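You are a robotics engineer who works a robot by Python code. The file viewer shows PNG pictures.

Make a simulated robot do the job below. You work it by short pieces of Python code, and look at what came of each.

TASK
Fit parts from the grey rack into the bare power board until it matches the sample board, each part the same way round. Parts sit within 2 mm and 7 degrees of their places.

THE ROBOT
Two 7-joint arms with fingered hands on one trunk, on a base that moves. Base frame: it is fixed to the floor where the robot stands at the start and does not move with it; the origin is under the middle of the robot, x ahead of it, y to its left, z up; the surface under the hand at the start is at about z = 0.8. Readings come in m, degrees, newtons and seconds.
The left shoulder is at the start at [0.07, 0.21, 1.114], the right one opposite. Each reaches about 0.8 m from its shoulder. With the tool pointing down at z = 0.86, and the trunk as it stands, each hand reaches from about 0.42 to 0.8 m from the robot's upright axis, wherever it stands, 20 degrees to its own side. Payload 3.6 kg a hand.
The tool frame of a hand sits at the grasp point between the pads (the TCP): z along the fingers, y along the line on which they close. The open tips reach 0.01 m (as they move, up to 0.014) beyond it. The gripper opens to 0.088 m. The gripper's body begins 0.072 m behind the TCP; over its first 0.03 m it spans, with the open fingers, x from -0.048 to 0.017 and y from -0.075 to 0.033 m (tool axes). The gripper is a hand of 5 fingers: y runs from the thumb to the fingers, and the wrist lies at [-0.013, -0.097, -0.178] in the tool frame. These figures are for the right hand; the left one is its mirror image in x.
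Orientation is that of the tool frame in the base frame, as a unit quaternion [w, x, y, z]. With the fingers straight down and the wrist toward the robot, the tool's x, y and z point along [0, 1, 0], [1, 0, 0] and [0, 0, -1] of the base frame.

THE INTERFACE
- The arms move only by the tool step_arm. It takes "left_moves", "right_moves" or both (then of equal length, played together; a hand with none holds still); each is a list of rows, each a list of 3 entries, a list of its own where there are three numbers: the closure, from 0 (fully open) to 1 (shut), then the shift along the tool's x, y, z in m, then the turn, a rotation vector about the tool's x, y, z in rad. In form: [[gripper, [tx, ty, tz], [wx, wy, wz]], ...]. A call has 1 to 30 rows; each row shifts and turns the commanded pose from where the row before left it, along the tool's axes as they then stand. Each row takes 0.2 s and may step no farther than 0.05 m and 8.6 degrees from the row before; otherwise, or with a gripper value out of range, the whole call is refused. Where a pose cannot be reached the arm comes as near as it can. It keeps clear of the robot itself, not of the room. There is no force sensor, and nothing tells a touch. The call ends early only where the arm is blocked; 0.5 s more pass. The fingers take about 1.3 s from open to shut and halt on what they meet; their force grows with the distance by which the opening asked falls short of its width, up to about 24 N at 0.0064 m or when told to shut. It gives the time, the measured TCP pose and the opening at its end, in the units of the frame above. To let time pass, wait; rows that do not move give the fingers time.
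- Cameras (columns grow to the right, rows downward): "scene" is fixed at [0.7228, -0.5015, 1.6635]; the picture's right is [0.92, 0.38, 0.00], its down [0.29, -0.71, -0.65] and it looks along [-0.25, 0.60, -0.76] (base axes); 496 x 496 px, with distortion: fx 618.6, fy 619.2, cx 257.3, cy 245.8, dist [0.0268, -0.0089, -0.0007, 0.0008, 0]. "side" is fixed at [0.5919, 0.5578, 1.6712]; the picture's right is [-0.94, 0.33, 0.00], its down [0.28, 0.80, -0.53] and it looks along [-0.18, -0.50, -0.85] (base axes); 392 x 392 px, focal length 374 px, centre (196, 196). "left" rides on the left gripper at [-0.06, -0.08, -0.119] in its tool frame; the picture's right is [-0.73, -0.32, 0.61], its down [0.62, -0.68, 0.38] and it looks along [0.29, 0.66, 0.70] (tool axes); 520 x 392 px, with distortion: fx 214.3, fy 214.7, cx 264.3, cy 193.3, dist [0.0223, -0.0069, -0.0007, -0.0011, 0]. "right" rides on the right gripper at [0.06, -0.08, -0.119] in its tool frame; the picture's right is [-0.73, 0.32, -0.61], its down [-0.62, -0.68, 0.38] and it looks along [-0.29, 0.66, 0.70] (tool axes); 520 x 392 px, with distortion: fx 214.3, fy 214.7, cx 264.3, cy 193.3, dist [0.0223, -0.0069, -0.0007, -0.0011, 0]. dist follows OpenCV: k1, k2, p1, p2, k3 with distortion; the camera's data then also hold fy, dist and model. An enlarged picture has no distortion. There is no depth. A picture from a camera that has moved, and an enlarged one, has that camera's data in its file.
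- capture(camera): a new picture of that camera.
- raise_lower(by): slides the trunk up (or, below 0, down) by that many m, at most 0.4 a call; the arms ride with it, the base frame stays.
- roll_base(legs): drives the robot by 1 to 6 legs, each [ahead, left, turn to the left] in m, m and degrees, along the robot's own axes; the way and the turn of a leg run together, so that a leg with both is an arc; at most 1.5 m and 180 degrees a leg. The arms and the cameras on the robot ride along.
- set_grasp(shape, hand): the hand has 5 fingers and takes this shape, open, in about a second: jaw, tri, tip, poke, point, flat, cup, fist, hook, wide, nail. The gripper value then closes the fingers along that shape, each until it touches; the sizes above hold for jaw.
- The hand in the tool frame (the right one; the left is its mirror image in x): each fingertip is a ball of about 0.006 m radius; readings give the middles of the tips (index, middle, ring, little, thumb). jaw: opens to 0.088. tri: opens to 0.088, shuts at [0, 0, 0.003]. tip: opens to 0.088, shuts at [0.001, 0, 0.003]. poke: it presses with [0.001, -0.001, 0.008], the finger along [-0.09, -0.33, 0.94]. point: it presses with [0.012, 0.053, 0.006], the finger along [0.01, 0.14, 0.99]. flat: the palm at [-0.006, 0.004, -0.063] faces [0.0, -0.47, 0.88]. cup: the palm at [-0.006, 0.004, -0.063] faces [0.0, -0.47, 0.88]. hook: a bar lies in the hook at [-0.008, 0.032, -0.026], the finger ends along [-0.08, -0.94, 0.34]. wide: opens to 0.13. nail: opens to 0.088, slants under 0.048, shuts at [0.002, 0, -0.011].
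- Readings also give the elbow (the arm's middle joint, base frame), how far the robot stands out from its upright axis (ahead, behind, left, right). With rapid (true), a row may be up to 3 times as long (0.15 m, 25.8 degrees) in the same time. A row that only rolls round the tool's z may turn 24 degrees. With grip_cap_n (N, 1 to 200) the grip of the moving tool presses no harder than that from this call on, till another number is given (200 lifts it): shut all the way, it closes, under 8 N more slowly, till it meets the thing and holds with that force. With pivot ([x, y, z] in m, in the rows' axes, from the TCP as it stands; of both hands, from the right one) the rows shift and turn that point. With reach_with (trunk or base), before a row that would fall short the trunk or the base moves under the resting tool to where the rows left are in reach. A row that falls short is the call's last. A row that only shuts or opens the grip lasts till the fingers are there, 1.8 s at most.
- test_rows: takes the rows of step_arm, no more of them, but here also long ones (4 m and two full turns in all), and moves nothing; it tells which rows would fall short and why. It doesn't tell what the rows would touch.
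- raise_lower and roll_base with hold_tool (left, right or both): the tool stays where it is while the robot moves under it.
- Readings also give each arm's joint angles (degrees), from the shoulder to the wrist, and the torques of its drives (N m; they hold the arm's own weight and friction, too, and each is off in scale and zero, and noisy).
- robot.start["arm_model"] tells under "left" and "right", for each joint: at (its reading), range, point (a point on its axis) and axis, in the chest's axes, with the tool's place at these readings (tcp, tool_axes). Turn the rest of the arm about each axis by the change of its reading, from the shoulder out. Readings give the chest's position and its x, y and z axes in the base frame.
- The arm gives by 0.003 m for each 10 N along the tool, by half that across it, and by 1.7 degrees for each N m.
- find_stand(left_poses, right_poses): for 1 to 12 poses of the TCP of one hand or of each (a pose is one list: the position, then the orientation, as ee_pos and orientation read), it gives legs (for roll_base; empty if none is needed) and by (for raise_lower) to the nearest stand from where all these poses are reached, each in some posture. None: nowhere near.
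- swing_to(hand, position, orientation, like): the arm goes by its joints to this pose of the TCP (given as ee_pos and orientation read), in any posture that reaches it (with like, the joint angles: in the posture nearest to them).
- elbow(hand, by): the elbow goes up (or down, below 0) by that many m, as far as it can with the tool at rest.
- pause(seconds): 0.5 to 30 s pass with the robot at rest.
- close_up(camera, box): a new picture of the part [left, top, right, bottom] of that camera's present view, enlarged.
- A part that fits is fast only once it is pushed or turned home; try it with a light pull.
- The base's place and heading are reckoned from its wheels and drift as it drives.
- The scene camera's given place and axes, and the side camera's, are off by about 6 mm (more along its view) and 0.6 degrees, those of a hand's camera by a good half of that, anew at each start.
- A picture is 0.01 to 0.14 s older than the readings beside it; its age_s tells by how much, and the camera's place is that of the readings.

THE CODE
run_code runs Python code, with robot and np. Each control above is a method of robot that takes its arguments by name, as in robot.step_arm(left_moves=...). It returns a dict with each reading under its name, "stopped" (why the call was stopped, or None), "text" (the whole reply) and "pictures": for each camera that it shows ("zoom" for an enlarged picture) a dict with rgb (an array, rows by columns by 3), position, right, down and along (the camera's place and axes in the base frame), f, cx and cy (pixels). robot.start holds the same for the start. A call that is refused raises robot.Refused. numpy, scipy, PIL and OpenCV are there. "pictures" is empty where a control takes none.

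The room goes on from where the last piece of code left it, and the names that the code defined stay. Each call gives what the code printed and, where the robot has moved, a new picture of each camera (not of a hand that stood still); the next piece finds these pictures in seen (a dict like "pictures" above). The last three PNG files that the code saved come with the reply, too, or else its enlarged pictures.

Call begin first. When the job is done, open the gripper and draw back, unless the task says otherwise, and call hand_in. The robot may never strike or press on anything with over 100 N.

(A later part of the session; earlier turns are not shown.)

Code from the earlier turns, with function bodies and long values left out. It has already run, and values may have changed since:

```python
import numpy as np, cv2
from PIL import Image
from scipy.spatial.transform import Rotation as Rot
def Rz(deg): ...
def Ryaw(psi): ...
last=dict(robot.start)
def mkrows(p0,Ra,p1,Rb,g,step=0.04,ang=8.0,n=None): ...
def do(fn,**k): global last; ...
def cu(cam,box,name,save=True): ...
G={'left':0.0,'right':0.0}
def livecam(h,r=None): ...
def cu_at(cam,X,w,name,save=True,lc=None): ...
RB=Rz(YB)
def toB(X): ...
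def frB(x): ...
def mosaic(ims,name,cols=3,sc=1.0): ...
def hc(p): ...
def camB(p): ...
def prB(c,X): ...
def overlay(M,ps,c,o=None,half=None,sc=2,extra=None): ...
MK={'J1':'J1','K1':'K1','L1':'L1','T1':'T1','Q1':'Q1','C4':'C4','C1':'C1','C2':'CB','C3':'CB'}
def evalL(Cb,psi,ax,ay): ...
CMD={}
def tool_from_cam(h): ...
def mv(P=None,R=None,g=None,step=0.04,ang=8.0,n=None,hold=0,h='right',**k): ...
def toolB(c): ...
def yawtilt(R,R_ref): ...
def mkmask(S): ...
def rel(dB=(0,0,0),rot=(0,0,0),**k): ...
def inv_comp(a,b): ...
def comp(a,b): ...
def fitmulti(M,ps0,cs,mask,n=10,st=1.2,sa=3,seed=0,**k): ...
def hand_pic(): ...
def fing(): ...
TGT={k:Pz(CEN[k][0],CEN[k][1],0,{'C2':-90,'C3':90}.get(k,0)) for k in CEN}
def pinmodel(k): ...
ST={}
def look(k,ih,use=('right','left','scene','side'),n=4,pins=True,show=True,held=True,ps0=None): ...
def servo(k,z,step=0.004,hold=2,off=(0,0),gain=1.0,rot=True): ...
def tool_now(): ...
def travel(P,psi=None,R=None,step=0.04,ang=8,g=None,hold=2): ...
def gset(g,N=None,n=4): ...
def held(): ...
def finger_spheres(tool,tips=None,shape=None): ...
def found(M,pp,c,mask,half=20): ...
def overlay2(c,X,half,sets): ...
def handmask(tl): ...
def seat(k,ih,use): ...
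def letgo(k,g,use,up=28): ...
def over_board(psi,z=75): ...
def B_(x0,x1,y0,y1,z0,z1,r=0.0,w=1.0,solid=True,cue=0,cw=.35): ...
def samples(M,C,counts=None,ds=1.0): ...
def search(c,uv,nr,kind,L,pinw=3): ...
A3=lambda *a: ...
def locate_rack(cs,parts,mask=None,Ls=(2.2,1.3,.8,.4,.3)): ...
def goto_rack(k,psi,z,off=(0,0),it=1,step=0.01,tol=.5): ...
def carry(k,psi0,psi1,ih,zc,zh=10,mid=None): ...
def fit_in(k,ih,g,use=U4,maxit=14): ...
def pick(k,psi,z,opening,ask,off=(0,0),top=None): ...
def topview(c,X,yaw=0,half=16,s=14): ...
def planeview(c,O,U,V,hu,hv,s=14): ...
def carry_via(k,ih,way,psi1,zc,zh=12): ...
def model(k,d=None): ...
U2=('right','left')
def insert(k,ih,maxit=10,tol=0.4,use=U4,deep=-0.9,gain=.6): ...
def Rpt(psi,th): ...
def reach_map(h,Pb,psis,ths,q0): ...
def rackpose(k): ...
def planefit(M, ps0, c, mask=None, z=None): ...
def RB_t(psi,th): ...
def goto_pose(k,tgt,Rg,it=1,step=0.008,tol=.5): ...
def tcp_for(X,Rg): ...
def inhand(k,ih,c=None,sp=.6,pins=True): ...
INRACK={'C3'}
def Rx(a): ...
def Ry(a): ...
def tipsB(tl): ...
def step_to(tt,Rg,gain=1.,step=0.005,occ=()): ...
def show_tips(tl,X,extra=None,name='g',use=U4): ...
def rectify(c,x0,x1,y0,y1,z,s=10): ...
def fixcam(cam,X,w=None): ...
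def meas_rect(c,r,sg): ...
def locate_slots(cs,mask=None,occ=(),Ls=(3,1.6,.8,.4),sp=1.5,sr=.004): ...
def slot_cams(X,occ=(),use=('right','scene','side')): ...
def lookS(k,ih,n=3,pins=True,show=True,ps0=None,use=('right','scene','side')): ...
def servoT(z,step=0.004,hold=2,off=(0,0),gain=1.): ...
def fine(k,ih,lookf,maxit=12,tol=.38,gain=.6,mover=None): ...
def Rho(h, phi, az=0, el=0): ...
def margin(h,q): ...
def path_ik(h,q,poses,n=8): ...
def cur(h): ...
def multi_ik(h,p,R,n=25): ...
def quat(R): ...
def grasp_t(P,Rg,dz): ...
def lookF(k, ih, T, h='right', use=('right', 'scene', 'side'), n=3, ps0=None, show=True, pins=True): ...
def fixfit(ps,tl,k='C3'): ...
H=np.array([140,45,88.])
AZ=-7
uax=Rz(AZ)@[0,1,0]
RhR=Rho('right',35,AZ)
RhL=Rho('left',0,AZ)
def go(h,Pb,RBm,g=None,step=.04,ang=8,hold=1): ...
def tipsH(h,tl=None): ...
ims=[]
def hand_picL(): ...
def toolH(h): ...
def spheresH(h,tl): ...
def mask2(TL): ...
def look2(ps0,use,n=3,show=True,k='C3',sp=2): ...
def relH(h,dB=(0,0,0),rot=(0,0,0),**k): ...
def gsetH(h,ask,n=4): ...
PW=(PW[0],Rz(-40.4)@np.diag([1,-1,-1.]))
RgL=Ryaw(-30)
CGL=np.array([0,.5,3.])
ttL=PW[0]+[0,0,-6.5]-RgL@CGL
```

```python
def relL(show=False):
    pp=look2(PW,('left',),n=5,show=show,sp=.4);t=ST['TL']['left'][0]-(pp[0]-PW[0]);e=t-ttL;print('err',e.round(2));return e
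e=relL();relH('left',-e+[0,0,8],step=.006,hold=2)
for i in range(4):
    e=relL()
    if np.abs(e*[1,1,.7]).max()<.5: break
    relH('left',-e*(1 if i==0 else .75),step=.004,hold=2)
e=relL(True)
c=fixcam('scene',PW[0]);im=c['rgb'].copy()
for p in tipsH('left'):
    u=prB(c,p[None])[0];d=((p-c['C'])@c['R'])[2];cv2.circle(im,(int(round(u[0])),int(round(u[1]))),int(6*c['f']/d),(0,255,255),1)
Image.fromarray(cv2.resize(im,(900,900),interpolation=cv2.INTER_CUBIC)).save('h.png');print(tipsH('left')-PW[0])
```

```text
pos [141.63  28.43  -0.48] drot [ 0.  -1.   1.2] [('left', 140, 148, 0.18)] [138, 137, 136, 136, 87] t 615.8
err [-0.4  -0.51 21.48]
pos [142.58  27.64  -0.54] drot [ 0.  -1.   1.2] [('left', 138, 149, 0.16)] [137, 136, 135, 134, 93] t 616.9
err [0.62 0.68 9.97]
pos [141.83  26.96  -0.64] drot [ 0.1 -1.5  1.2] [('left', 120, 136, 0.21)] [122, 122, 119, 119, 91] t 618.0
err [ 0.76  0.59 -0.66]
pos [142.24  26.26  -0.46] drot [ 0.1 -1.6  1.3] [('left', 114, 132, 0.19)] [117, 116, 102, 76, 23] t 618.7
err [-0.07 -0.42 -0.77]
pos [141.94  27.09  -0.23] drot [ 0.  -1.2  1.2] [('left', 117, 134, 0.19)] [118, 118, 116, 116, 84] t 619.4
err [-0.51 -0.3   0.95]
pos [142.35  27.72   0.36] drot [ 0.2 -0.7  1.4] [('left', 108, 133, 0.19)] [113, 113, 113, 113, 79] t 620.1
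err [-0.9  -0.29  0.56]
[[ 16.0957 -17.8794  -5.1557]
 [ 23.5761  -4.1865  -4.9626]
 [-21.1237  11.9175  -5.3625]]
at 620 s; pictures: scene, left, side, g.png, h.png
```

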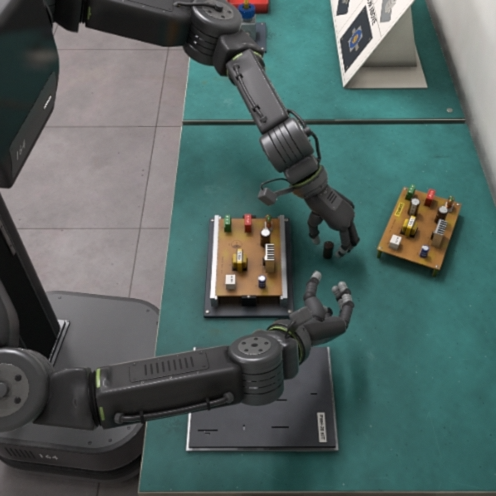

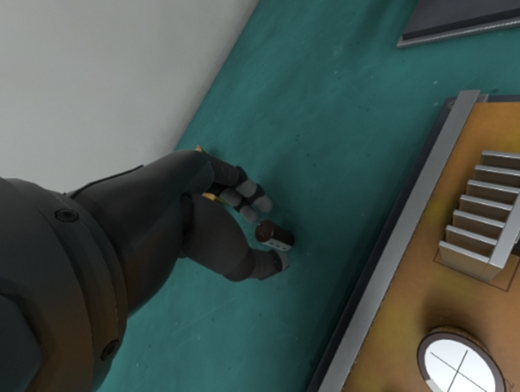

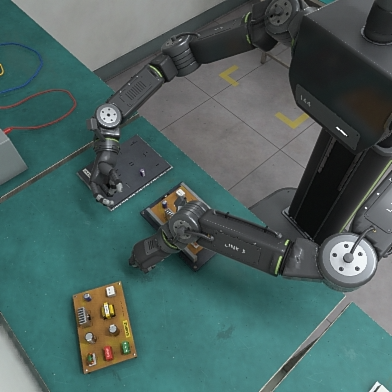

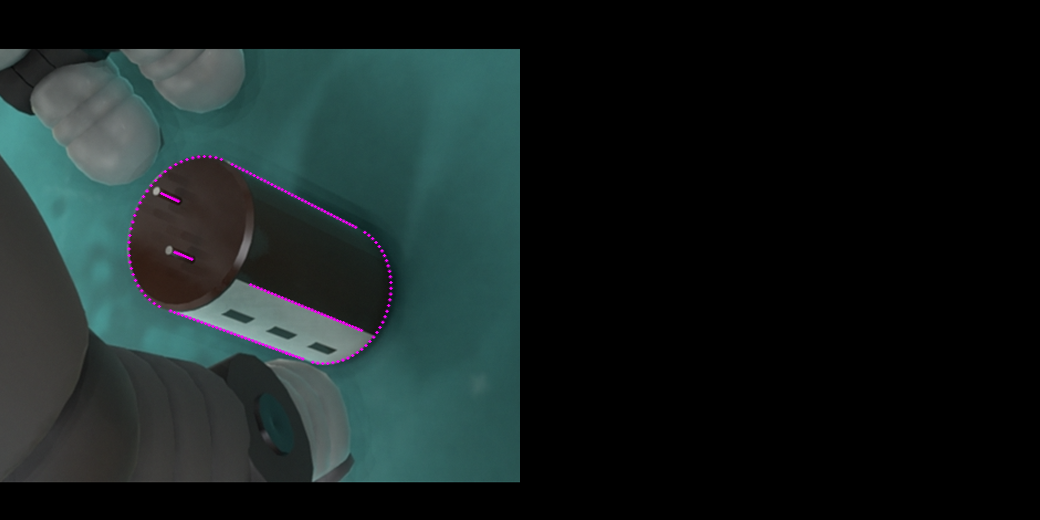

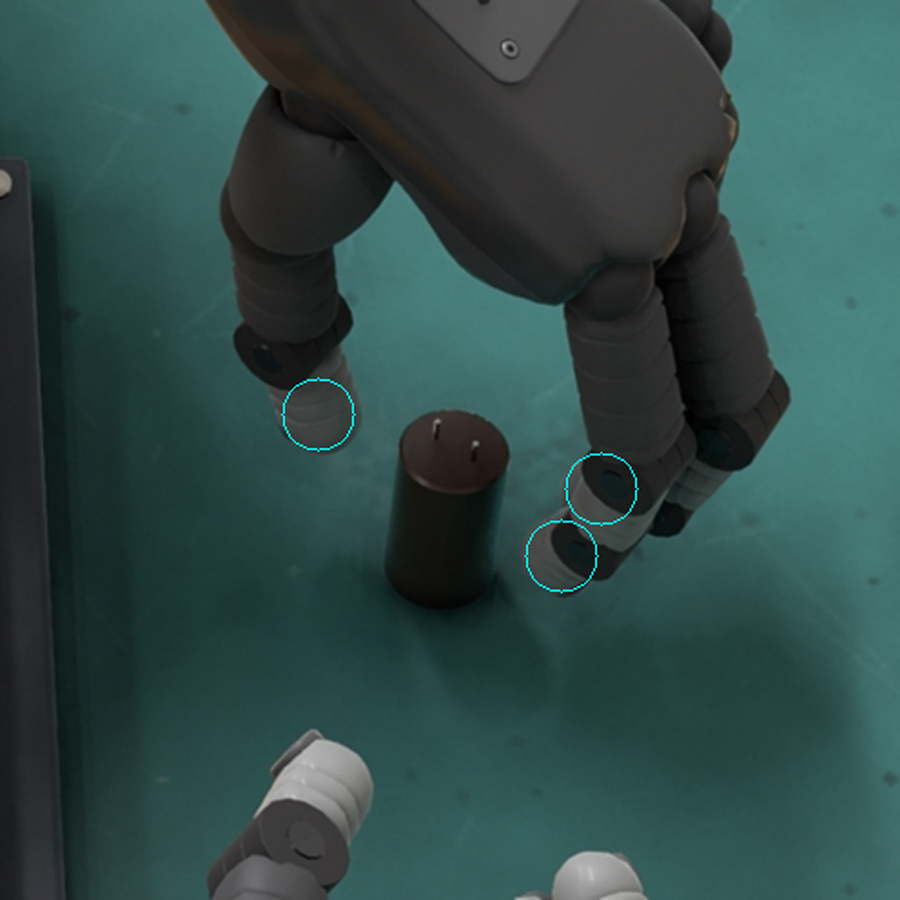

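```python
relH('left',(.5,.2,-.9),n=1,hold=2);e=relL()
gsetH('left',22,3);gsetH('left',13.5,4)
pp=look2(PW,('left','scene'),n=3,show=False);print(ST['IH']['left'][0].round(2))
relH('left',(0,0,5),step=.0015,hold=2)
pp=look2((pp[0]+[0,0,4.3],pp[1]),('left','scene'),n=5);ihL=ST['IH']['left'];print(ihL[0].round(2),yawtilt(ihL[1],RgL.T@PW[1]).round(1),last['left_finger_gap'],last['left_fingertips'])
```

```text
pos [142.18  27.32  -0.15] drot [ 0.1 -1.3  1.3] [('left', 114, 132, 0.17)] [117, 117, 116, 116, 79] t 620.8
err [ 0.73 -0.26 -0.93]
left ask 22 gap 0.021 [[-8.3, 16.8, 3.4], [7.5, 16.5, 2.9], [-0.4, -16.8, 2.6]] 622.0
left ask 13.5 gap 0.0146 [[-6.7, 14.0, 2.8], [7.6, 12.4, 2.2], [0.9, -11.2, 2.0]] 623.9
pos [139.18  25.56  -0.08] drot [ 1.2 -8.8 -0.9] [('left', 60, 89, 0.66), ('scene', 37, 57, 0.63)] [85, 54, 54] t 623.9
[-3.06 -1.94 -4.37]
pos [142.31  26.86   1.9 ] drot [ 0.7 10.  -2.7] [('left', 52, 69, 0.51), ('scene', 80, 95, 0.44)] [125, 125, 124, 123, 72] t 625.8
[-1.    2.3  -2.79] [1.9 0.9 3.8] 0.0142 [[-0.0077, 0.0136, 0.0034], [0.0076, 0.0141, 0.0025], [0.0207, -0.005, -0.0497], [0.0313, -0.0071, -0.0548], [-0.0015, -0.0127, 0.0016]]
at 626 s; pictures: scene, left, side, g.png
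```

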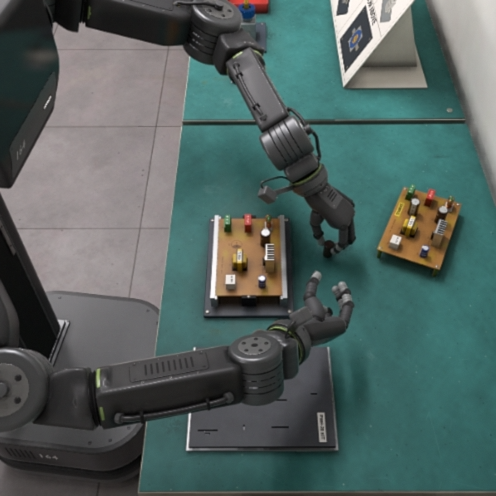

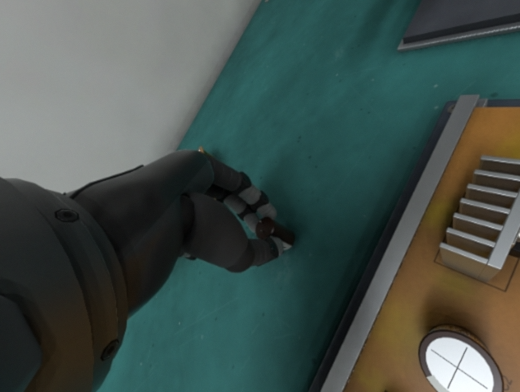

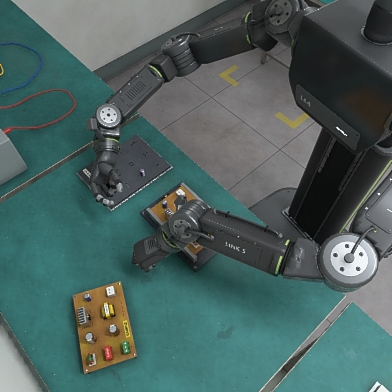

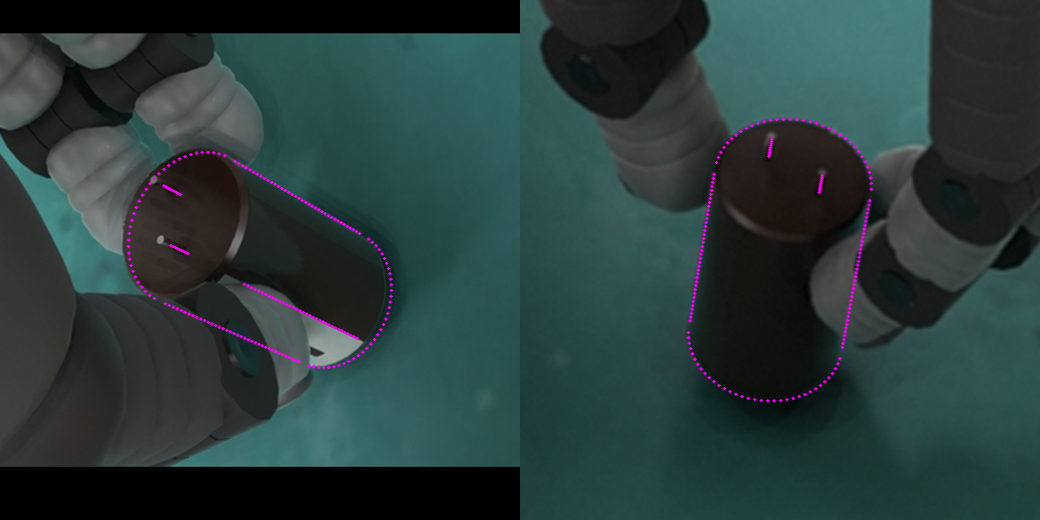

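```python
relH('left',(0,0,45),step=.008)
go('left',H+uax*12,RhL,step=.012,ang=5,hold=0);print(last['left_finger_gap'])
go('right',H-uax*45,RhR,g=1-34/88,step=.03,hold=2)
g0=comp(toolH('left'),ihL)
pp=look2(g0,('left','right','scene','side'),n=6);print('L',ST['IH']['left'][0].round(2),yawtilt(ST['IH']['left'][1],ihL[1]).round(1),'R',ST['IH']['right'][0].round(2),(ST['IH']['right'][1]).round(3))
```

```text
left [ 0.23 -1.18 -0.23 -0.08  0.14 -0.12] [31.5, 24.5, -38.3, 81.2, 117.8, -23.3, 10.2] elbow [-179.  411.   79.]
0.0119
right [-1.61  1.31 -3.43  0.1   0.24  0.14] [49.6, 39.3, -61.3, 85.7, 105.1, -26.8, 70.1] elbow [-235. -296.  158.]
pos [144.34  63.09  88.83] drot [3.3 0.3 2.1] [('left', 66, 79, 0.44), ('right', 72, 109, 0.66), ('scene', 110, 157, 0.71), ('side', 31, 52, 0.75)] [272, 272, 271, 269, 252, 200] t 633.8
L [-2.1   0.54 -4.71] [-2.1  3.2 -0.7] R [ 5.14  1.24 62.67] [[ 0.748  0.661 -0.058]
 [ 0.664 -0.747  0.042]
 [-0.016 -0.069 -0.997]]
at 634 s; pictures: scene, right, left, side, g.png
```

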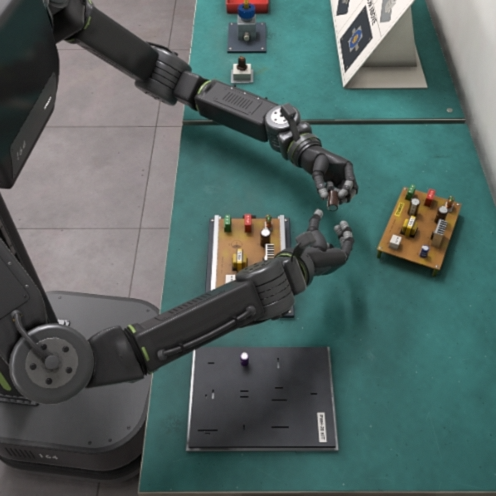

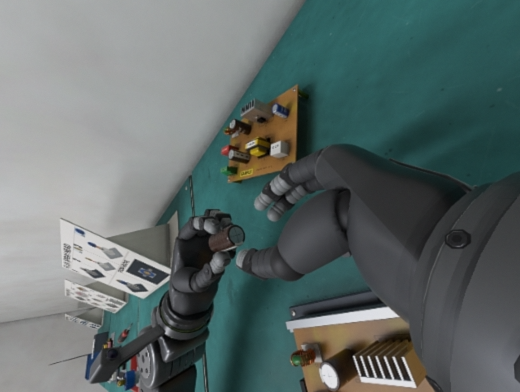

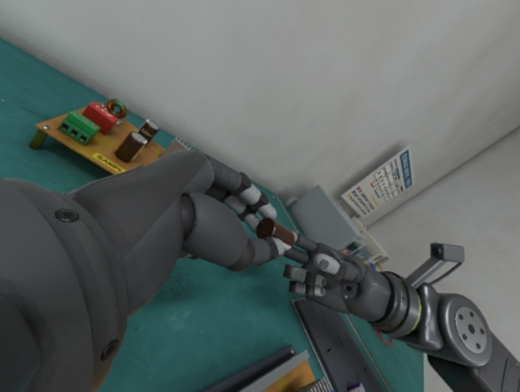

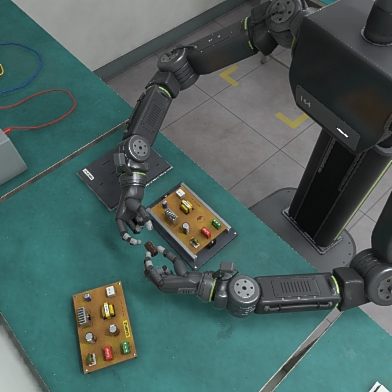

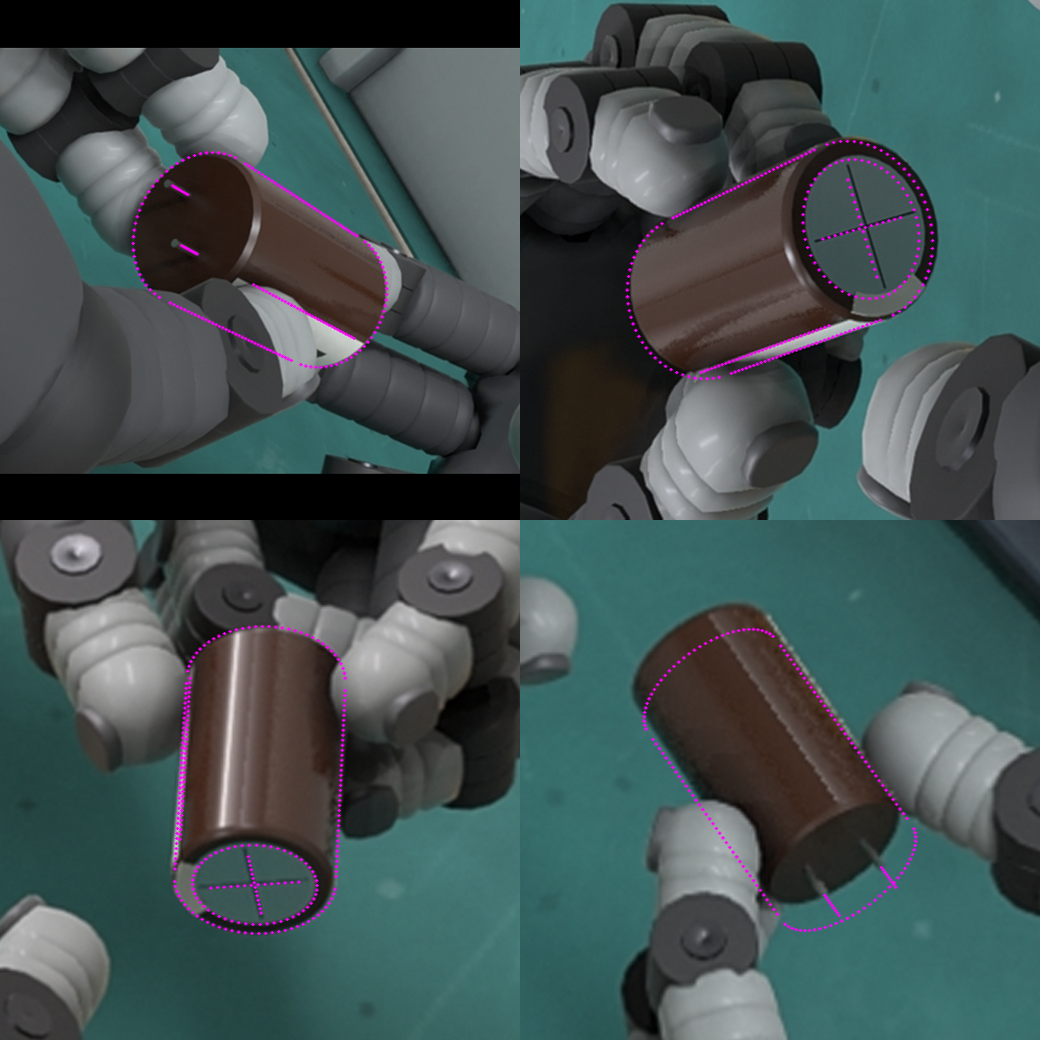

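```python
def ho_look(ps0,show=False,n=6,st=1.5):
    TL={h:toolH(h) for h in('left','right')};X=ps0[0]+ps0[1]@[0,0,15];mask=mask2(TL);M=model('CB')+pinmodel('C3')
    cs=[fixcam(c,X) for c in('scene','side')];PF,s1,sc=fitmulti(M,ps0,cs,mask,n=n,st=st,sa=1.5,sp=3)
    ims=[overlay(M,PF,c,half=30) for c in cs];IH={};print('fixed',PF[0].round(2),s1,sc)
    for h in('right','left'):
        c=camB(hc(cu_at(h,frB(X),87,'g0',False,hc(livecam(h)))));p,s2,sc=fitmulti(M,PF,[c],mask,n=6,st=.9,sa=1,sp=.35,sr=.02)
        IH[h]=inv_comp(TL[h],p);ims.append(overlay(M,p,c,half=30));print(' ',h,'shift',(p[0]-PF[0]).round(2),yawtilt(p[1],PF[1]).round(1),'inhand',IH[h][0].round(2),'axis',IH[h][1][:,2].round(3),s2,sc[:3])
    if show: mosaic(ims,'g',2)
    ST.update(pp=PF,TL=TL,IH=IH);return PF
PF=ho_look((pp[0]+[0,-2,1.5],pp[1]),True,n=8)
```

```text
fixed [144.23  60.52  90.91] [('scene', 147, 155, 0.34), ('side', 90, 109, 0.34)] [232, 232, 231, 231, 231, 183, 93, 89]
  right shift [-0.4  -1.03 -0.8 ] [0.6 0.5 0.1] inhand [ 6.13  0.43 59.04] axis [-0.053  0.015 -0.998] [('right', 170, 183, 0.24)] [172, 144, 142]
  left shift [ 0.65  1.58 -2.57] [ 1.3 -0.3  1.3] inhand [-1.61  1.2  -3.8 ] axis [0.067 0.005 0.998] [('left', 75, 79, 0.15)] [74, 54, 54]
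at 634 s; pictures: g.png
```

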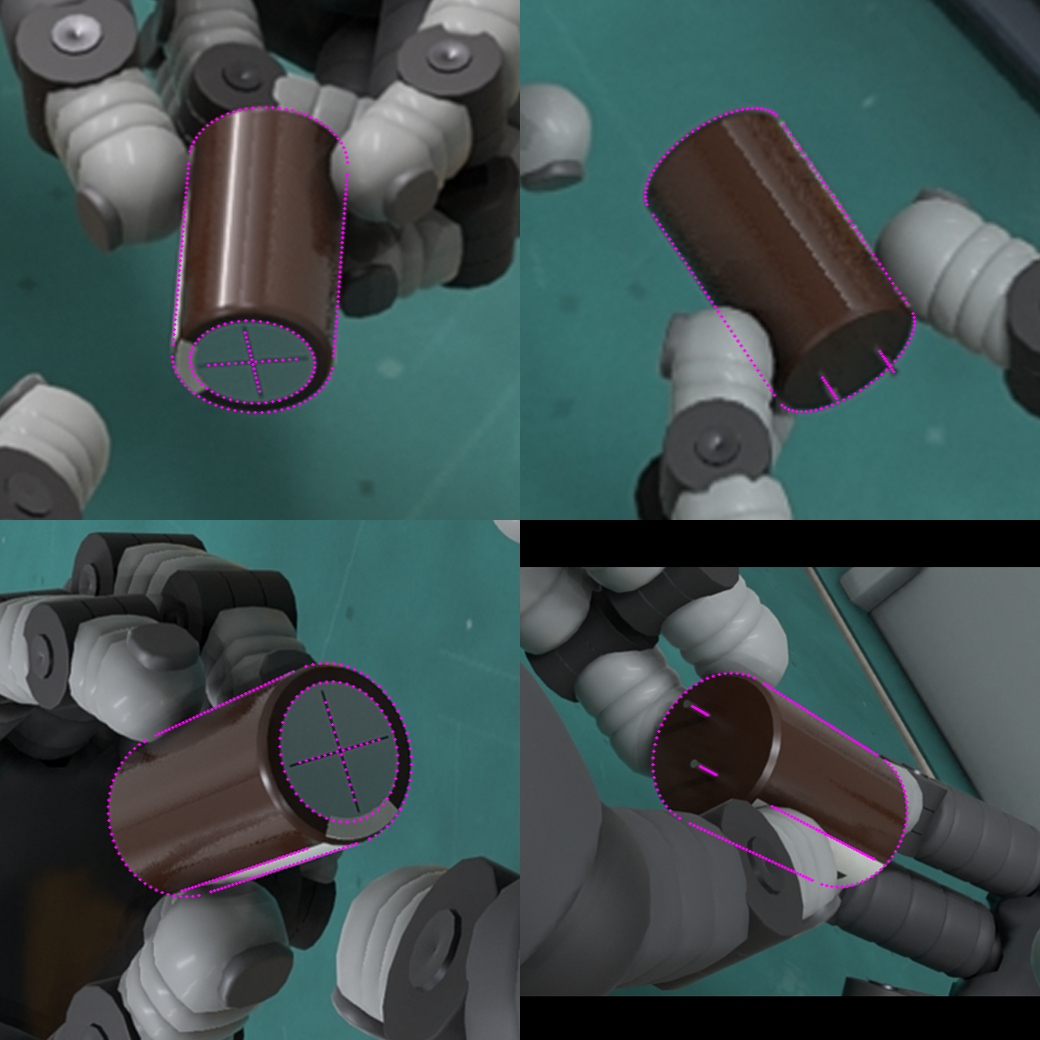

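```python
def ho_err():
    t,R=ST['TL']['right'];p=comp((t,R),ST['IH']['right']);a=-p[1][:,2];z=R[:,2];rv=np.cross(z,a);Rd=Rot.from_rotvec(rv).as_matrix()@R
    td=p[0]+p[1]@[0,0,22.5]-Rd@[.3,.8,3];print('to go (tool axes)',(Rd.T@(td-t)).round(2),np.degrees(rv).round(1));return td-t,np.degrees(rv),Rd[:,2]
d,rv,a=ho_err();relH('right',d-a*14,rv,step=.008,hold=2)
PF=ho_look(PF,n=2,st=.5);d,rv,a=ho_err();relH('right',d,rv*(np.linalg.norm(rv)>1),step=.005,hold=2)
for i in range(3):
    PF=ho_look(PF,n=2,st=.5,show=True);d,rv,a=ho_err()
    if np.abs(d).max()<.6 or i==2: break
    relH('right',d*.7,n=1,hold=2)
```

```text
to go (tool axes) [ 2.7   0.53 33.77] [ 3.  -0.3 -1. ]
fixed [144.34  60.71  90.89] [('scene', 146, 156, 0.36), ('side', 91, 108, 0.37)] [230, 230]
  right shift [ 0.02 -0.34 -1.18] [ 0.4  0.2 -0.1] inhand [-0.49 -0.25 40.4 ] axis [-0.002 -0.002 -1.   ] [('right', 145, 155, 0.24)] [153, 127, 127]
  left shift [-1.94 -0.43 -1.54] [ 0.2  2.6 -1.4] inhand [-2.59 -1.09 -1.53] axis [ 0.041 -0.044  0.998] [('left', 44, 59, 0.44)] [36, 33, 30]
to go (tool axes) [-0.85 -1.11 14.9 ] [ 0.   0.  -0.1]
fixed [144.34  60.69  90.93] [('scene', 133, 155, 0.37), ('side', 78, 109, 0.38)] [225, 224]
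  right shift [ 0.54 -0.57 -0.41] [0.5 0.4 0.1] inhand [ 0.48  1.26 25.06] axis [-0.    -0.001 -1.   ] [('right', 145, 158, 0.21)] [154, 154, 154]
  left shift [-1.81 -0.42 -1.62] [ 0.2  2.8 -2. ] inhand [-2.63 -0.98 -1.44] axis [ 0.041 -0.052  0.998] [('left', 45, 59, 0.38)] [38, 32, 31]
to go (tool axes) [ 0.18  0.43 -0.44] [-0.   0.  -0.1]
at 636 s; pictures: scene, right, side, g.png
```

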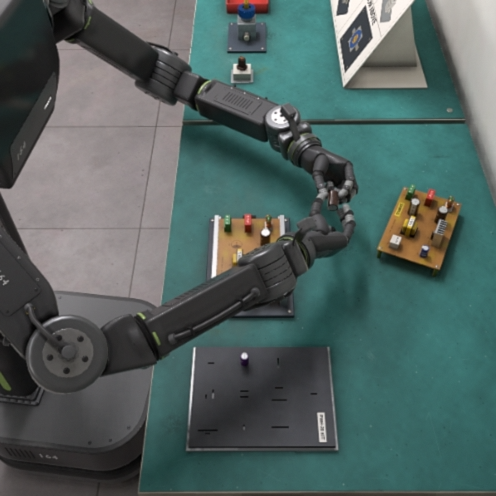

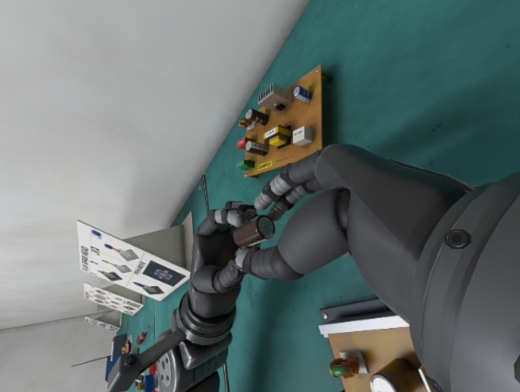

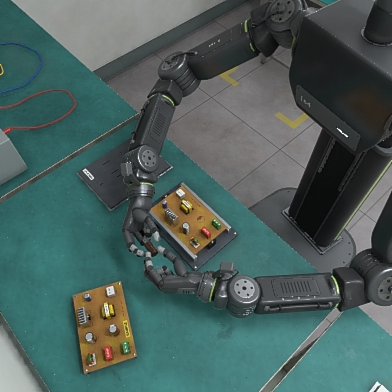

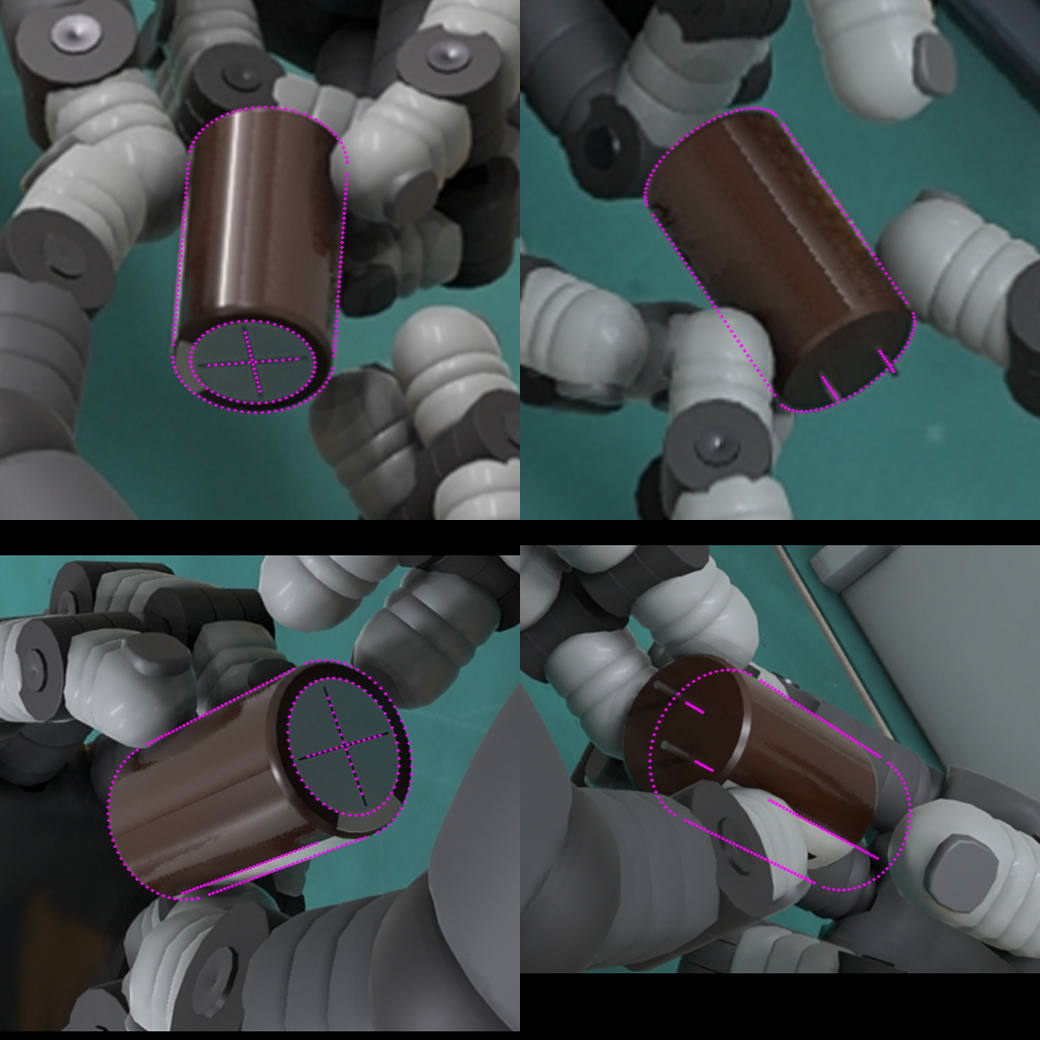

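```python
gsetH('right',22,3);gsetH('right',13.5,4)
PF=ho_look(PF,n=3,st=.6,show=True)
print(np.array(last['left_fingertips'])[[0,1,4]]*1000,last['left_finger_gap'])
```

```text
right ask 22 gap 0.0202 [[7.4, 17.8, 3.5], [-7.4, 17.3, 3.7], [-0.1, -16.1, 3.2]] 637.0
right ask 13.5 gap 0.0164 [[7.3, 12.6, 3.0], [-7.3, 12.6, 3.4], [-0.4, -12.8, 1.7]] 638.9
fixed [144.24  60.48  90.96] [('scene', 105, 114, 0.16), ('side', 62, 79, 0.39)] [182, 182, 182]
  right shift [ 0.58 -0.55 -0.48] [ 0.2 -0.4  0.1] inhand [ 0.5   1.04 24.94] axis [-0.037  0.027 -0.999] [('right', 77, 89, 0.18)] [81, 80, 80]
  left shift [-2.19 -0.2  -1.81] [ 0.  -0.6 -0.9] inhand [-2.51 -1.44 -1.48] axis [ 0.094 -0.03   0.995] [('left', 35, 46, 0.28)] [30, 22, 22]
[[ -7.2  13.7   3.9]
 [  7.7  13.4   4.4]
 [ -1.4 -12.8   2.9]] 0.0121
at 639 s; pictures: scene, right, side, g.png
```

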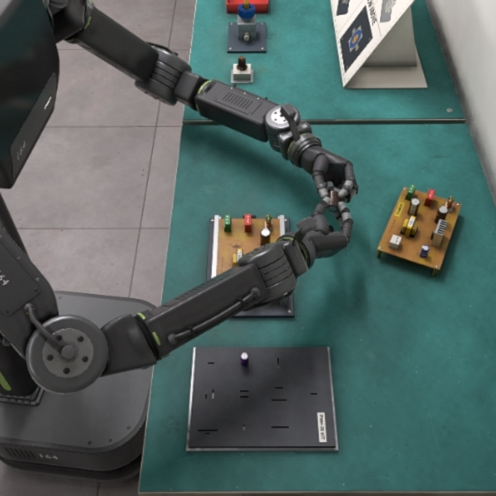

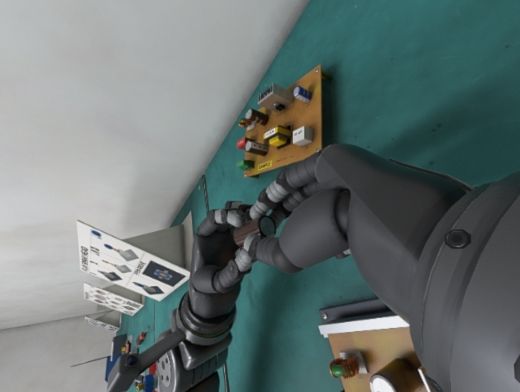

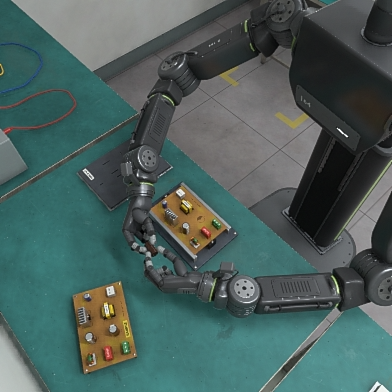

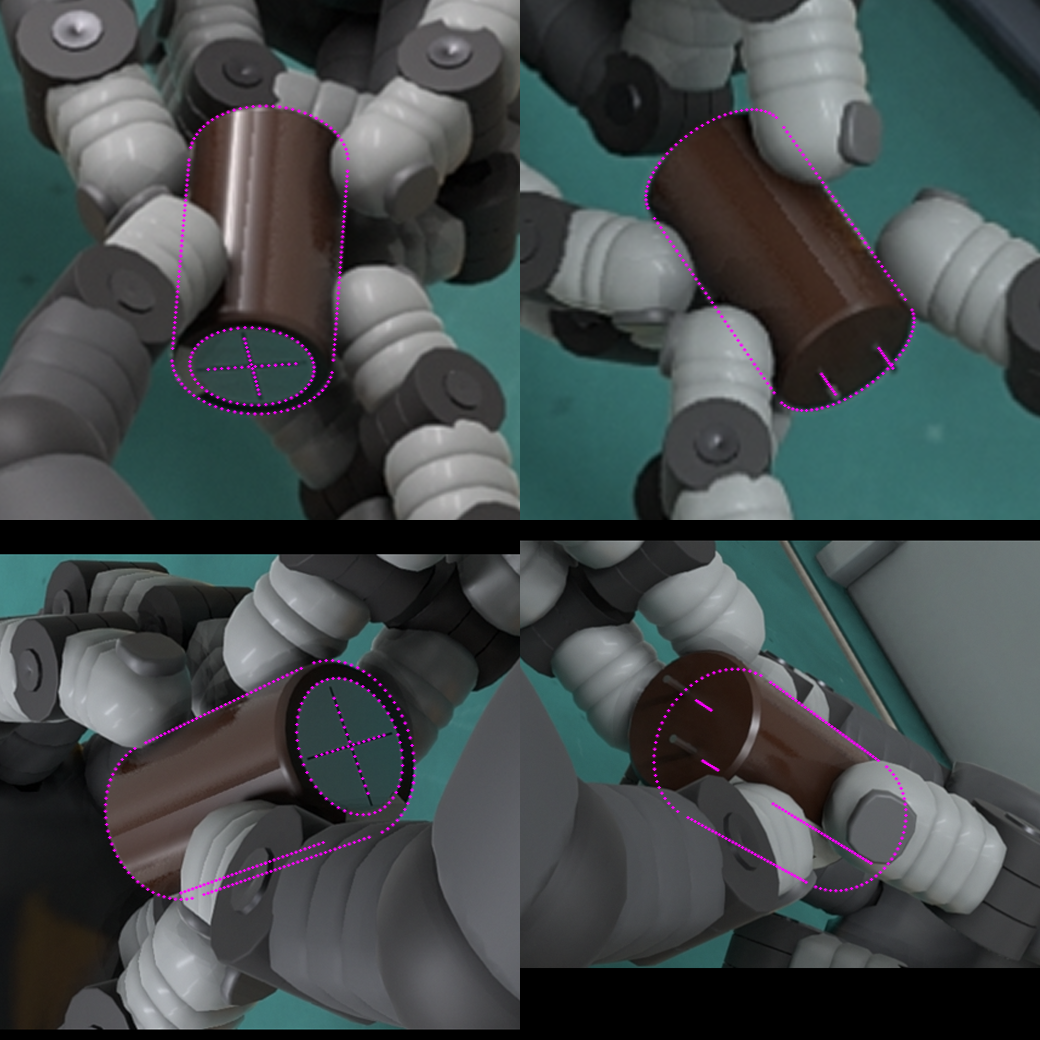

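```python
cands=[]
for psi in(-80,-75,-70,-65):
    for ax in(-42,-38,-32):
        for ay in(5,10,15):
            o=evalL((-17,276,72),psi,ax,ay)
            if o: cands.append((o['mg'],psi,ax,ay,o))
cands.sort(key=lambda c:-c[0])
for c in cands[:8]: print(c[1:4],round(c[0]),round(c[4]['cl']),round(c[4]['Fz']),c[4]['uv'],c[4]['q'],toB(c[4]['P']).round())
gsetH('left',24,2);gsetH('left',36,2)
print(fing())
relH('left',uax*45,step=.012,hold=1);print(fing())
PF=look2(comp(toolH('right'),ST['IH']['right']),('right','scene','side'),n=4);print(ST['IH']['right'][0].round(2),ST['IH']['right'][1].round(3))
```

```text
(-70, -32, 15) 38 54 11 [393.  61.] [ 56.  59. -79. 102. 126. -10. -75.] [103. 186.  32.]
(-75, -32, 15) 36 43 11 [373.  84.] [ 53.  57. -74. 101. 128. -16. -80.] [ 94. 175.  32.]
(-70, -32, 10) 35 50 6 [387.  77.] [ 54.  58. -77. 100. 129. -14. -75.] [ 97. 182.  25.]
(-80, -32, 15) 34 36 11 [356. 105.] [ 51.  56. -72.  99. 130. -22. -84.] [ 85. 166.  32.]
(-65, -32, 5) 33 57 2 [403.  72.] [ 55.  58. -78.  99. 131. -13. -71.] [ 99. 187.  19.]
(-75, -32, 10) 33 41 6 [367.  97.] [ 52.  56. -74.  99. 131. -20. -79.] [ 88. 172.  25.]
(-70, -32, 5) 32 46 2 [380.  92.] [ 52.  56. -75.  98. 132. -18. -75.] [ 91. 178.  19.]
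(-80, -32, 10) 32 34 6 [350. 115.] [ 51.  55. -72.  97. 132. -26. -83.] [ 79. 163.  25.]
left ask 24 gap 0.0219 [[-6.8, 17.6, 3.8], [7.0, 17.5, 3.5], [0.5, -19.2, 3.2]] 641.8
left ask 36 gap 0.0328 [[-6.9, 23.6, 3.7], [6.8, 23.6, 4.1], [-0.1, -25.1, 4.2]] 642.8
(0.0133, [8.1, 11.7, 3.1], [-7.0, 13.8, 3.0], [0.1, -12.7, 3.1])
(0.0131, [8.1, 11.7, 3.1], [-6.8, 13.7, 4.0], [0.1, -12.7, 3.1])
pos [144.84  61.74  91.  ] drot [-1.   0.5 -2.4] [('right', 35, 47, 0.54), ('scene', 101, 126, 0.41), ('side', 77, 100, 0.41)] [220, 219, 219, 181] t 644.3
[ 0.88  0.64 26.64] [[ 0.761  0.647 -0.046]
 [ 0.647 -0.762 -0.018]
 [-0.046 -0.016 -0.999]]
at 644 s; pictures: scene, right, left, side, g.png
```

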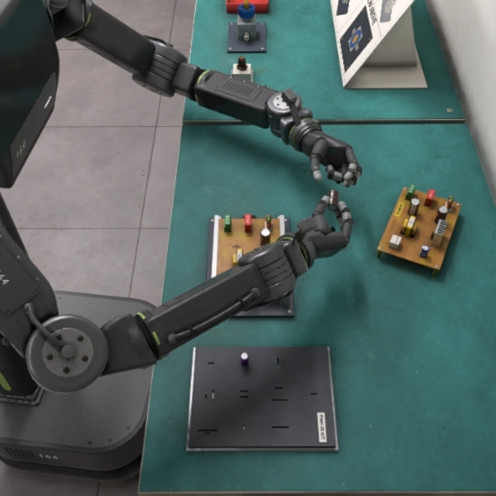

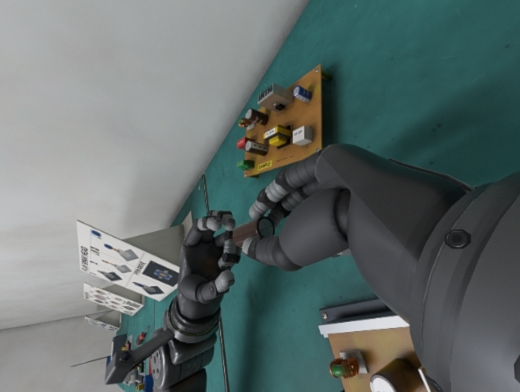

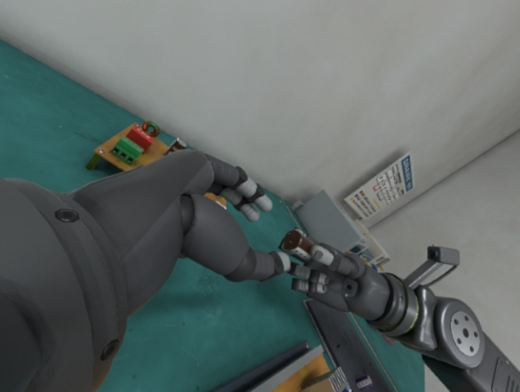

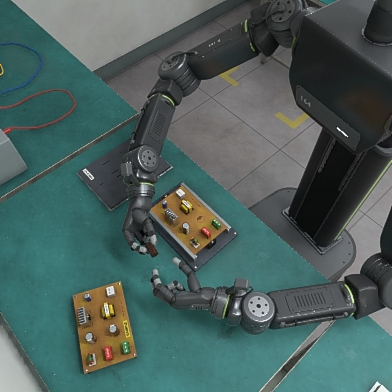

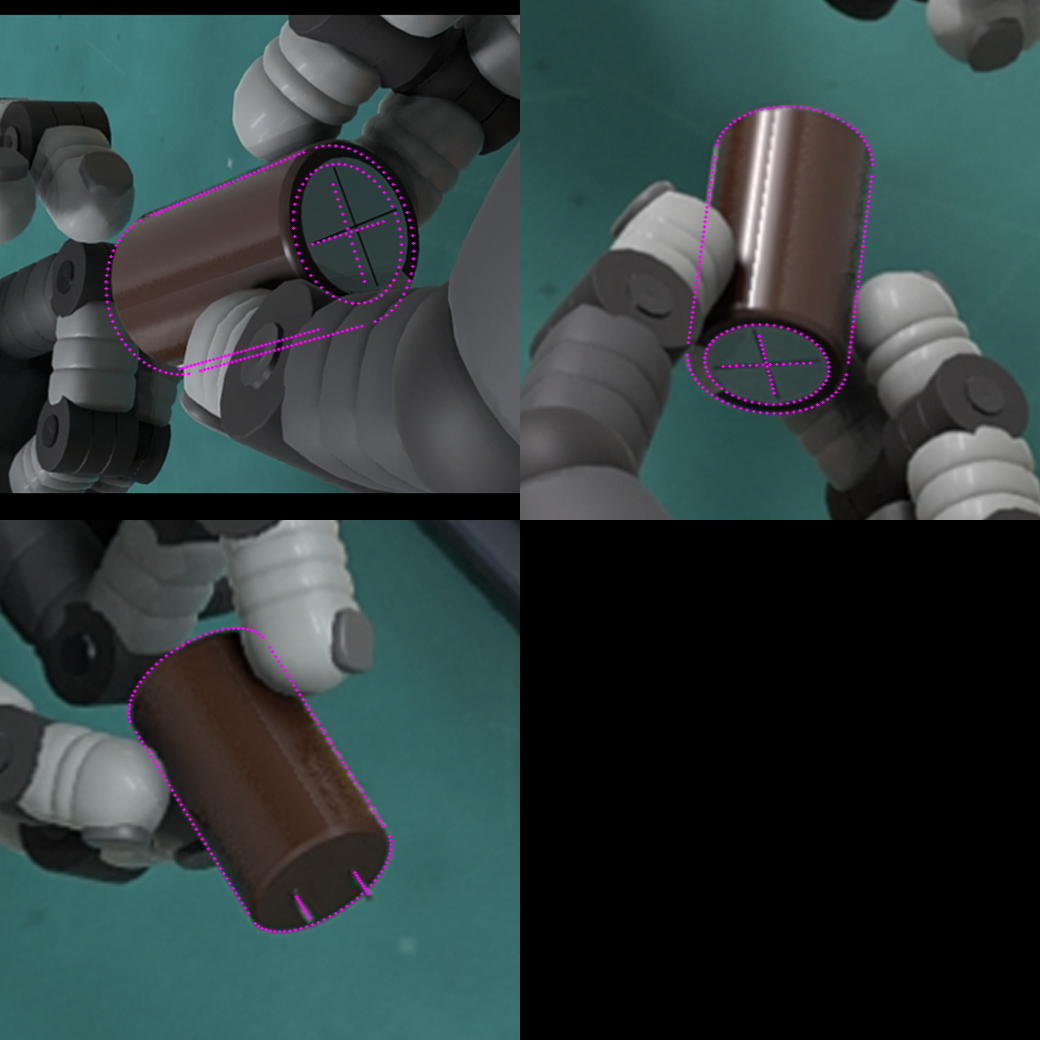

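```python
ih=ST['IH']['right']
o=evalL((-17,276,72),-75,-36,10);print(o['uv'],o['Fz'],o['cl'],toB(o['P']).round())
go('left',[135,170,88],RhL,hold=0)
do('set_grasp',shape='fist',hand='left');G['left']=0
go('left',toB(o['P'])+[0,0,35],RB.T@o['R'],hold=0);go('left',toB(o['P']),RB.T@o['R'],step=.02,hold=0)
print(fing())
Rf=TGT['C3'][1]@ih[1].T;tf=TGT['C3'][0]-Rf@ih[0];print(yawtilt(Rf,Ryaw(0)).round(1),tf.round(1))
go('right',[135,25,90],Rf,step=.012,ang=5,hold=1);print(fing())
ih,pp,im=inhand('C3',ih);Image.fromarray(im).save('g.png')
```

```text
[380. 109.] 12.42590448549241 38.84971469961695 [ 89. 169.  34.]
left [-0.58 -0.51  0.07 -0.19  0.17 -0.01] [23.7, 35.1, -26.7, 84.8, 126.2, -34.3, 5.6] elbow [-213.  469.   83.]
left [-1.19  0.31 -0.07 -0.04  0.21 -0.03] [24.8, 42.5, -28.1, 102.8, 96.9, -43.1, -58.2] elbow [-218.  500.  107.]
left [ 1.03  1.23 -0.67  0.06  0.13  0.12] [22.0, 40.0, -27.7, 98.5, 99.0, -42.9, -65.7] elbow [-224.  488.   93.]
(0.0131, [8.1, 11.7, 3.1], [-6.8, 13.7, 4.0], [0.1, -12.7, 3.1])
[-2.9  0.1 40.3] [-20.3  28.2  26.7]
right [-0.55  1.68 -4.13 -0.06 -0.08  0.41] [78.6, 25.9, -80.7, 83.9, 70.8, -57.9, 10.0] elbow [-149. -240.  261.]
(0.0131, [8.1, 11.7, 3.1], [-6.8, 13.7, 4.0], [-0.7, -14.0, 3.0])
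inhand [ 0.35  1.23 26.88] [ 0.8 -0.7 -3.9] part [136.5  26.5  61.1] [('right', 92, 95, 0.17)] [95, 95, 94]
at 657 s; pictures: scene, right, left, side, g.png
```

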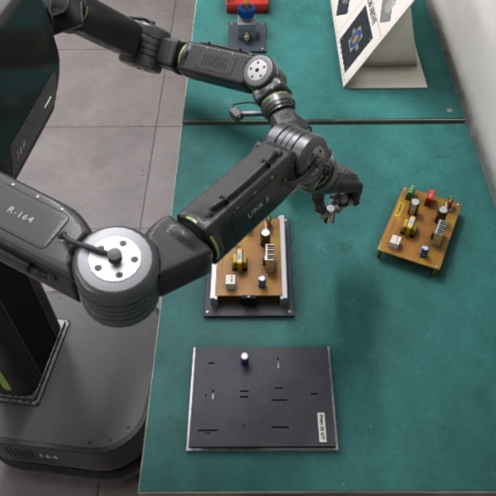

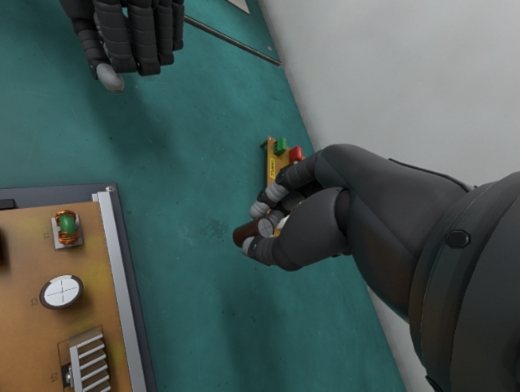

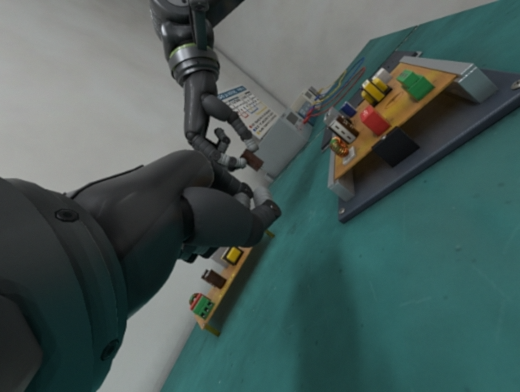

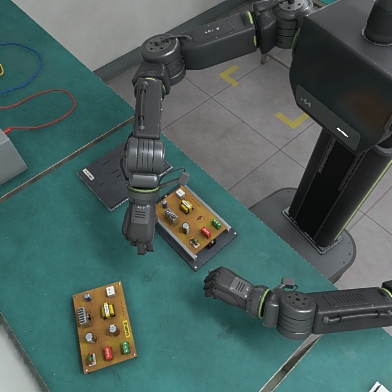

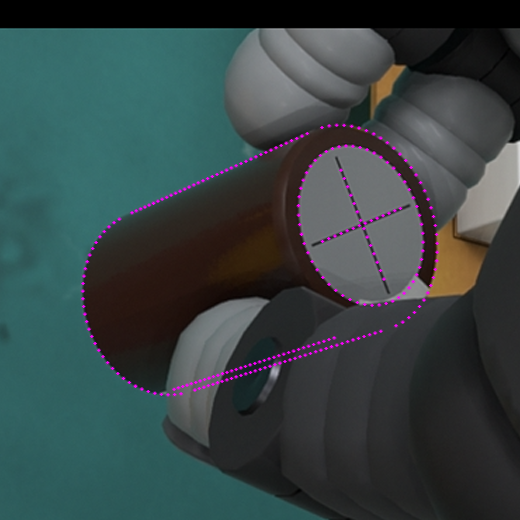

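```python
Rf=TGT['C3'][1]@ih[1].T;tf=TGT['C3'][0]-Rf@ih[0];print(yawtilt(Rf,Ryaw(0)).round(1),tf.round(1))
go('right',tf+[0,0,58],Rf,step=.013,ang=5,hold=0);held()
rel((0,0,-22),step=.007,hold=2);ST['cur']='C3';INRACK.discard('C3')
ih=look('C3',ih,U2,n=4,show=False)
assert np.abs((ST['pp'][0]-TGT['C3'][0])[:2]).max()<4
servo('C3',13,step=.006);ih=look('C3',ih,U2,n=4);print(ih[0].round(2),fing())
```

```text
[-1.9 -0.6 36.4] [-21.3  27.8  26.9]
right [-1.33  0.2  -1.4  -0.2  -0.03  0.54] [75.2, 41.8, -83.7, 125.5, 53.0, -66.2, 42.4] elbow [-203. -310.  249.]
C3 pos [-0.47  0.33 36.29] rot [-0.21 -0.48  0.07] tips [-0.44  0.32 32.29] max 0.44 gap 0.0131 t 661.0
C3 pos [-0.45  0.37 11.86] rot [-0.26  1.15  0.28] tips [-0.53  0.35  7.86] max 0.55 gap 0.0131 t 662.4
    [('right', 84, 94, 0.31), ('left', 61, 74, 0.48)] [139, 139, 120, 90] {'right': ((163, 0.09), [-0.1, -0.1, 0.1]), 'left': ((187, 0.05), [0.2, 0.0, -1.6])}
[ 0.59  0.41 26.34] (0.0131, [8.1, 11.7, 3.1], [-6.8, 13.7, 4.0], [-0.7, -14.0, 3.0])
at 662 s; pictures: scene, right, side, g.png
```

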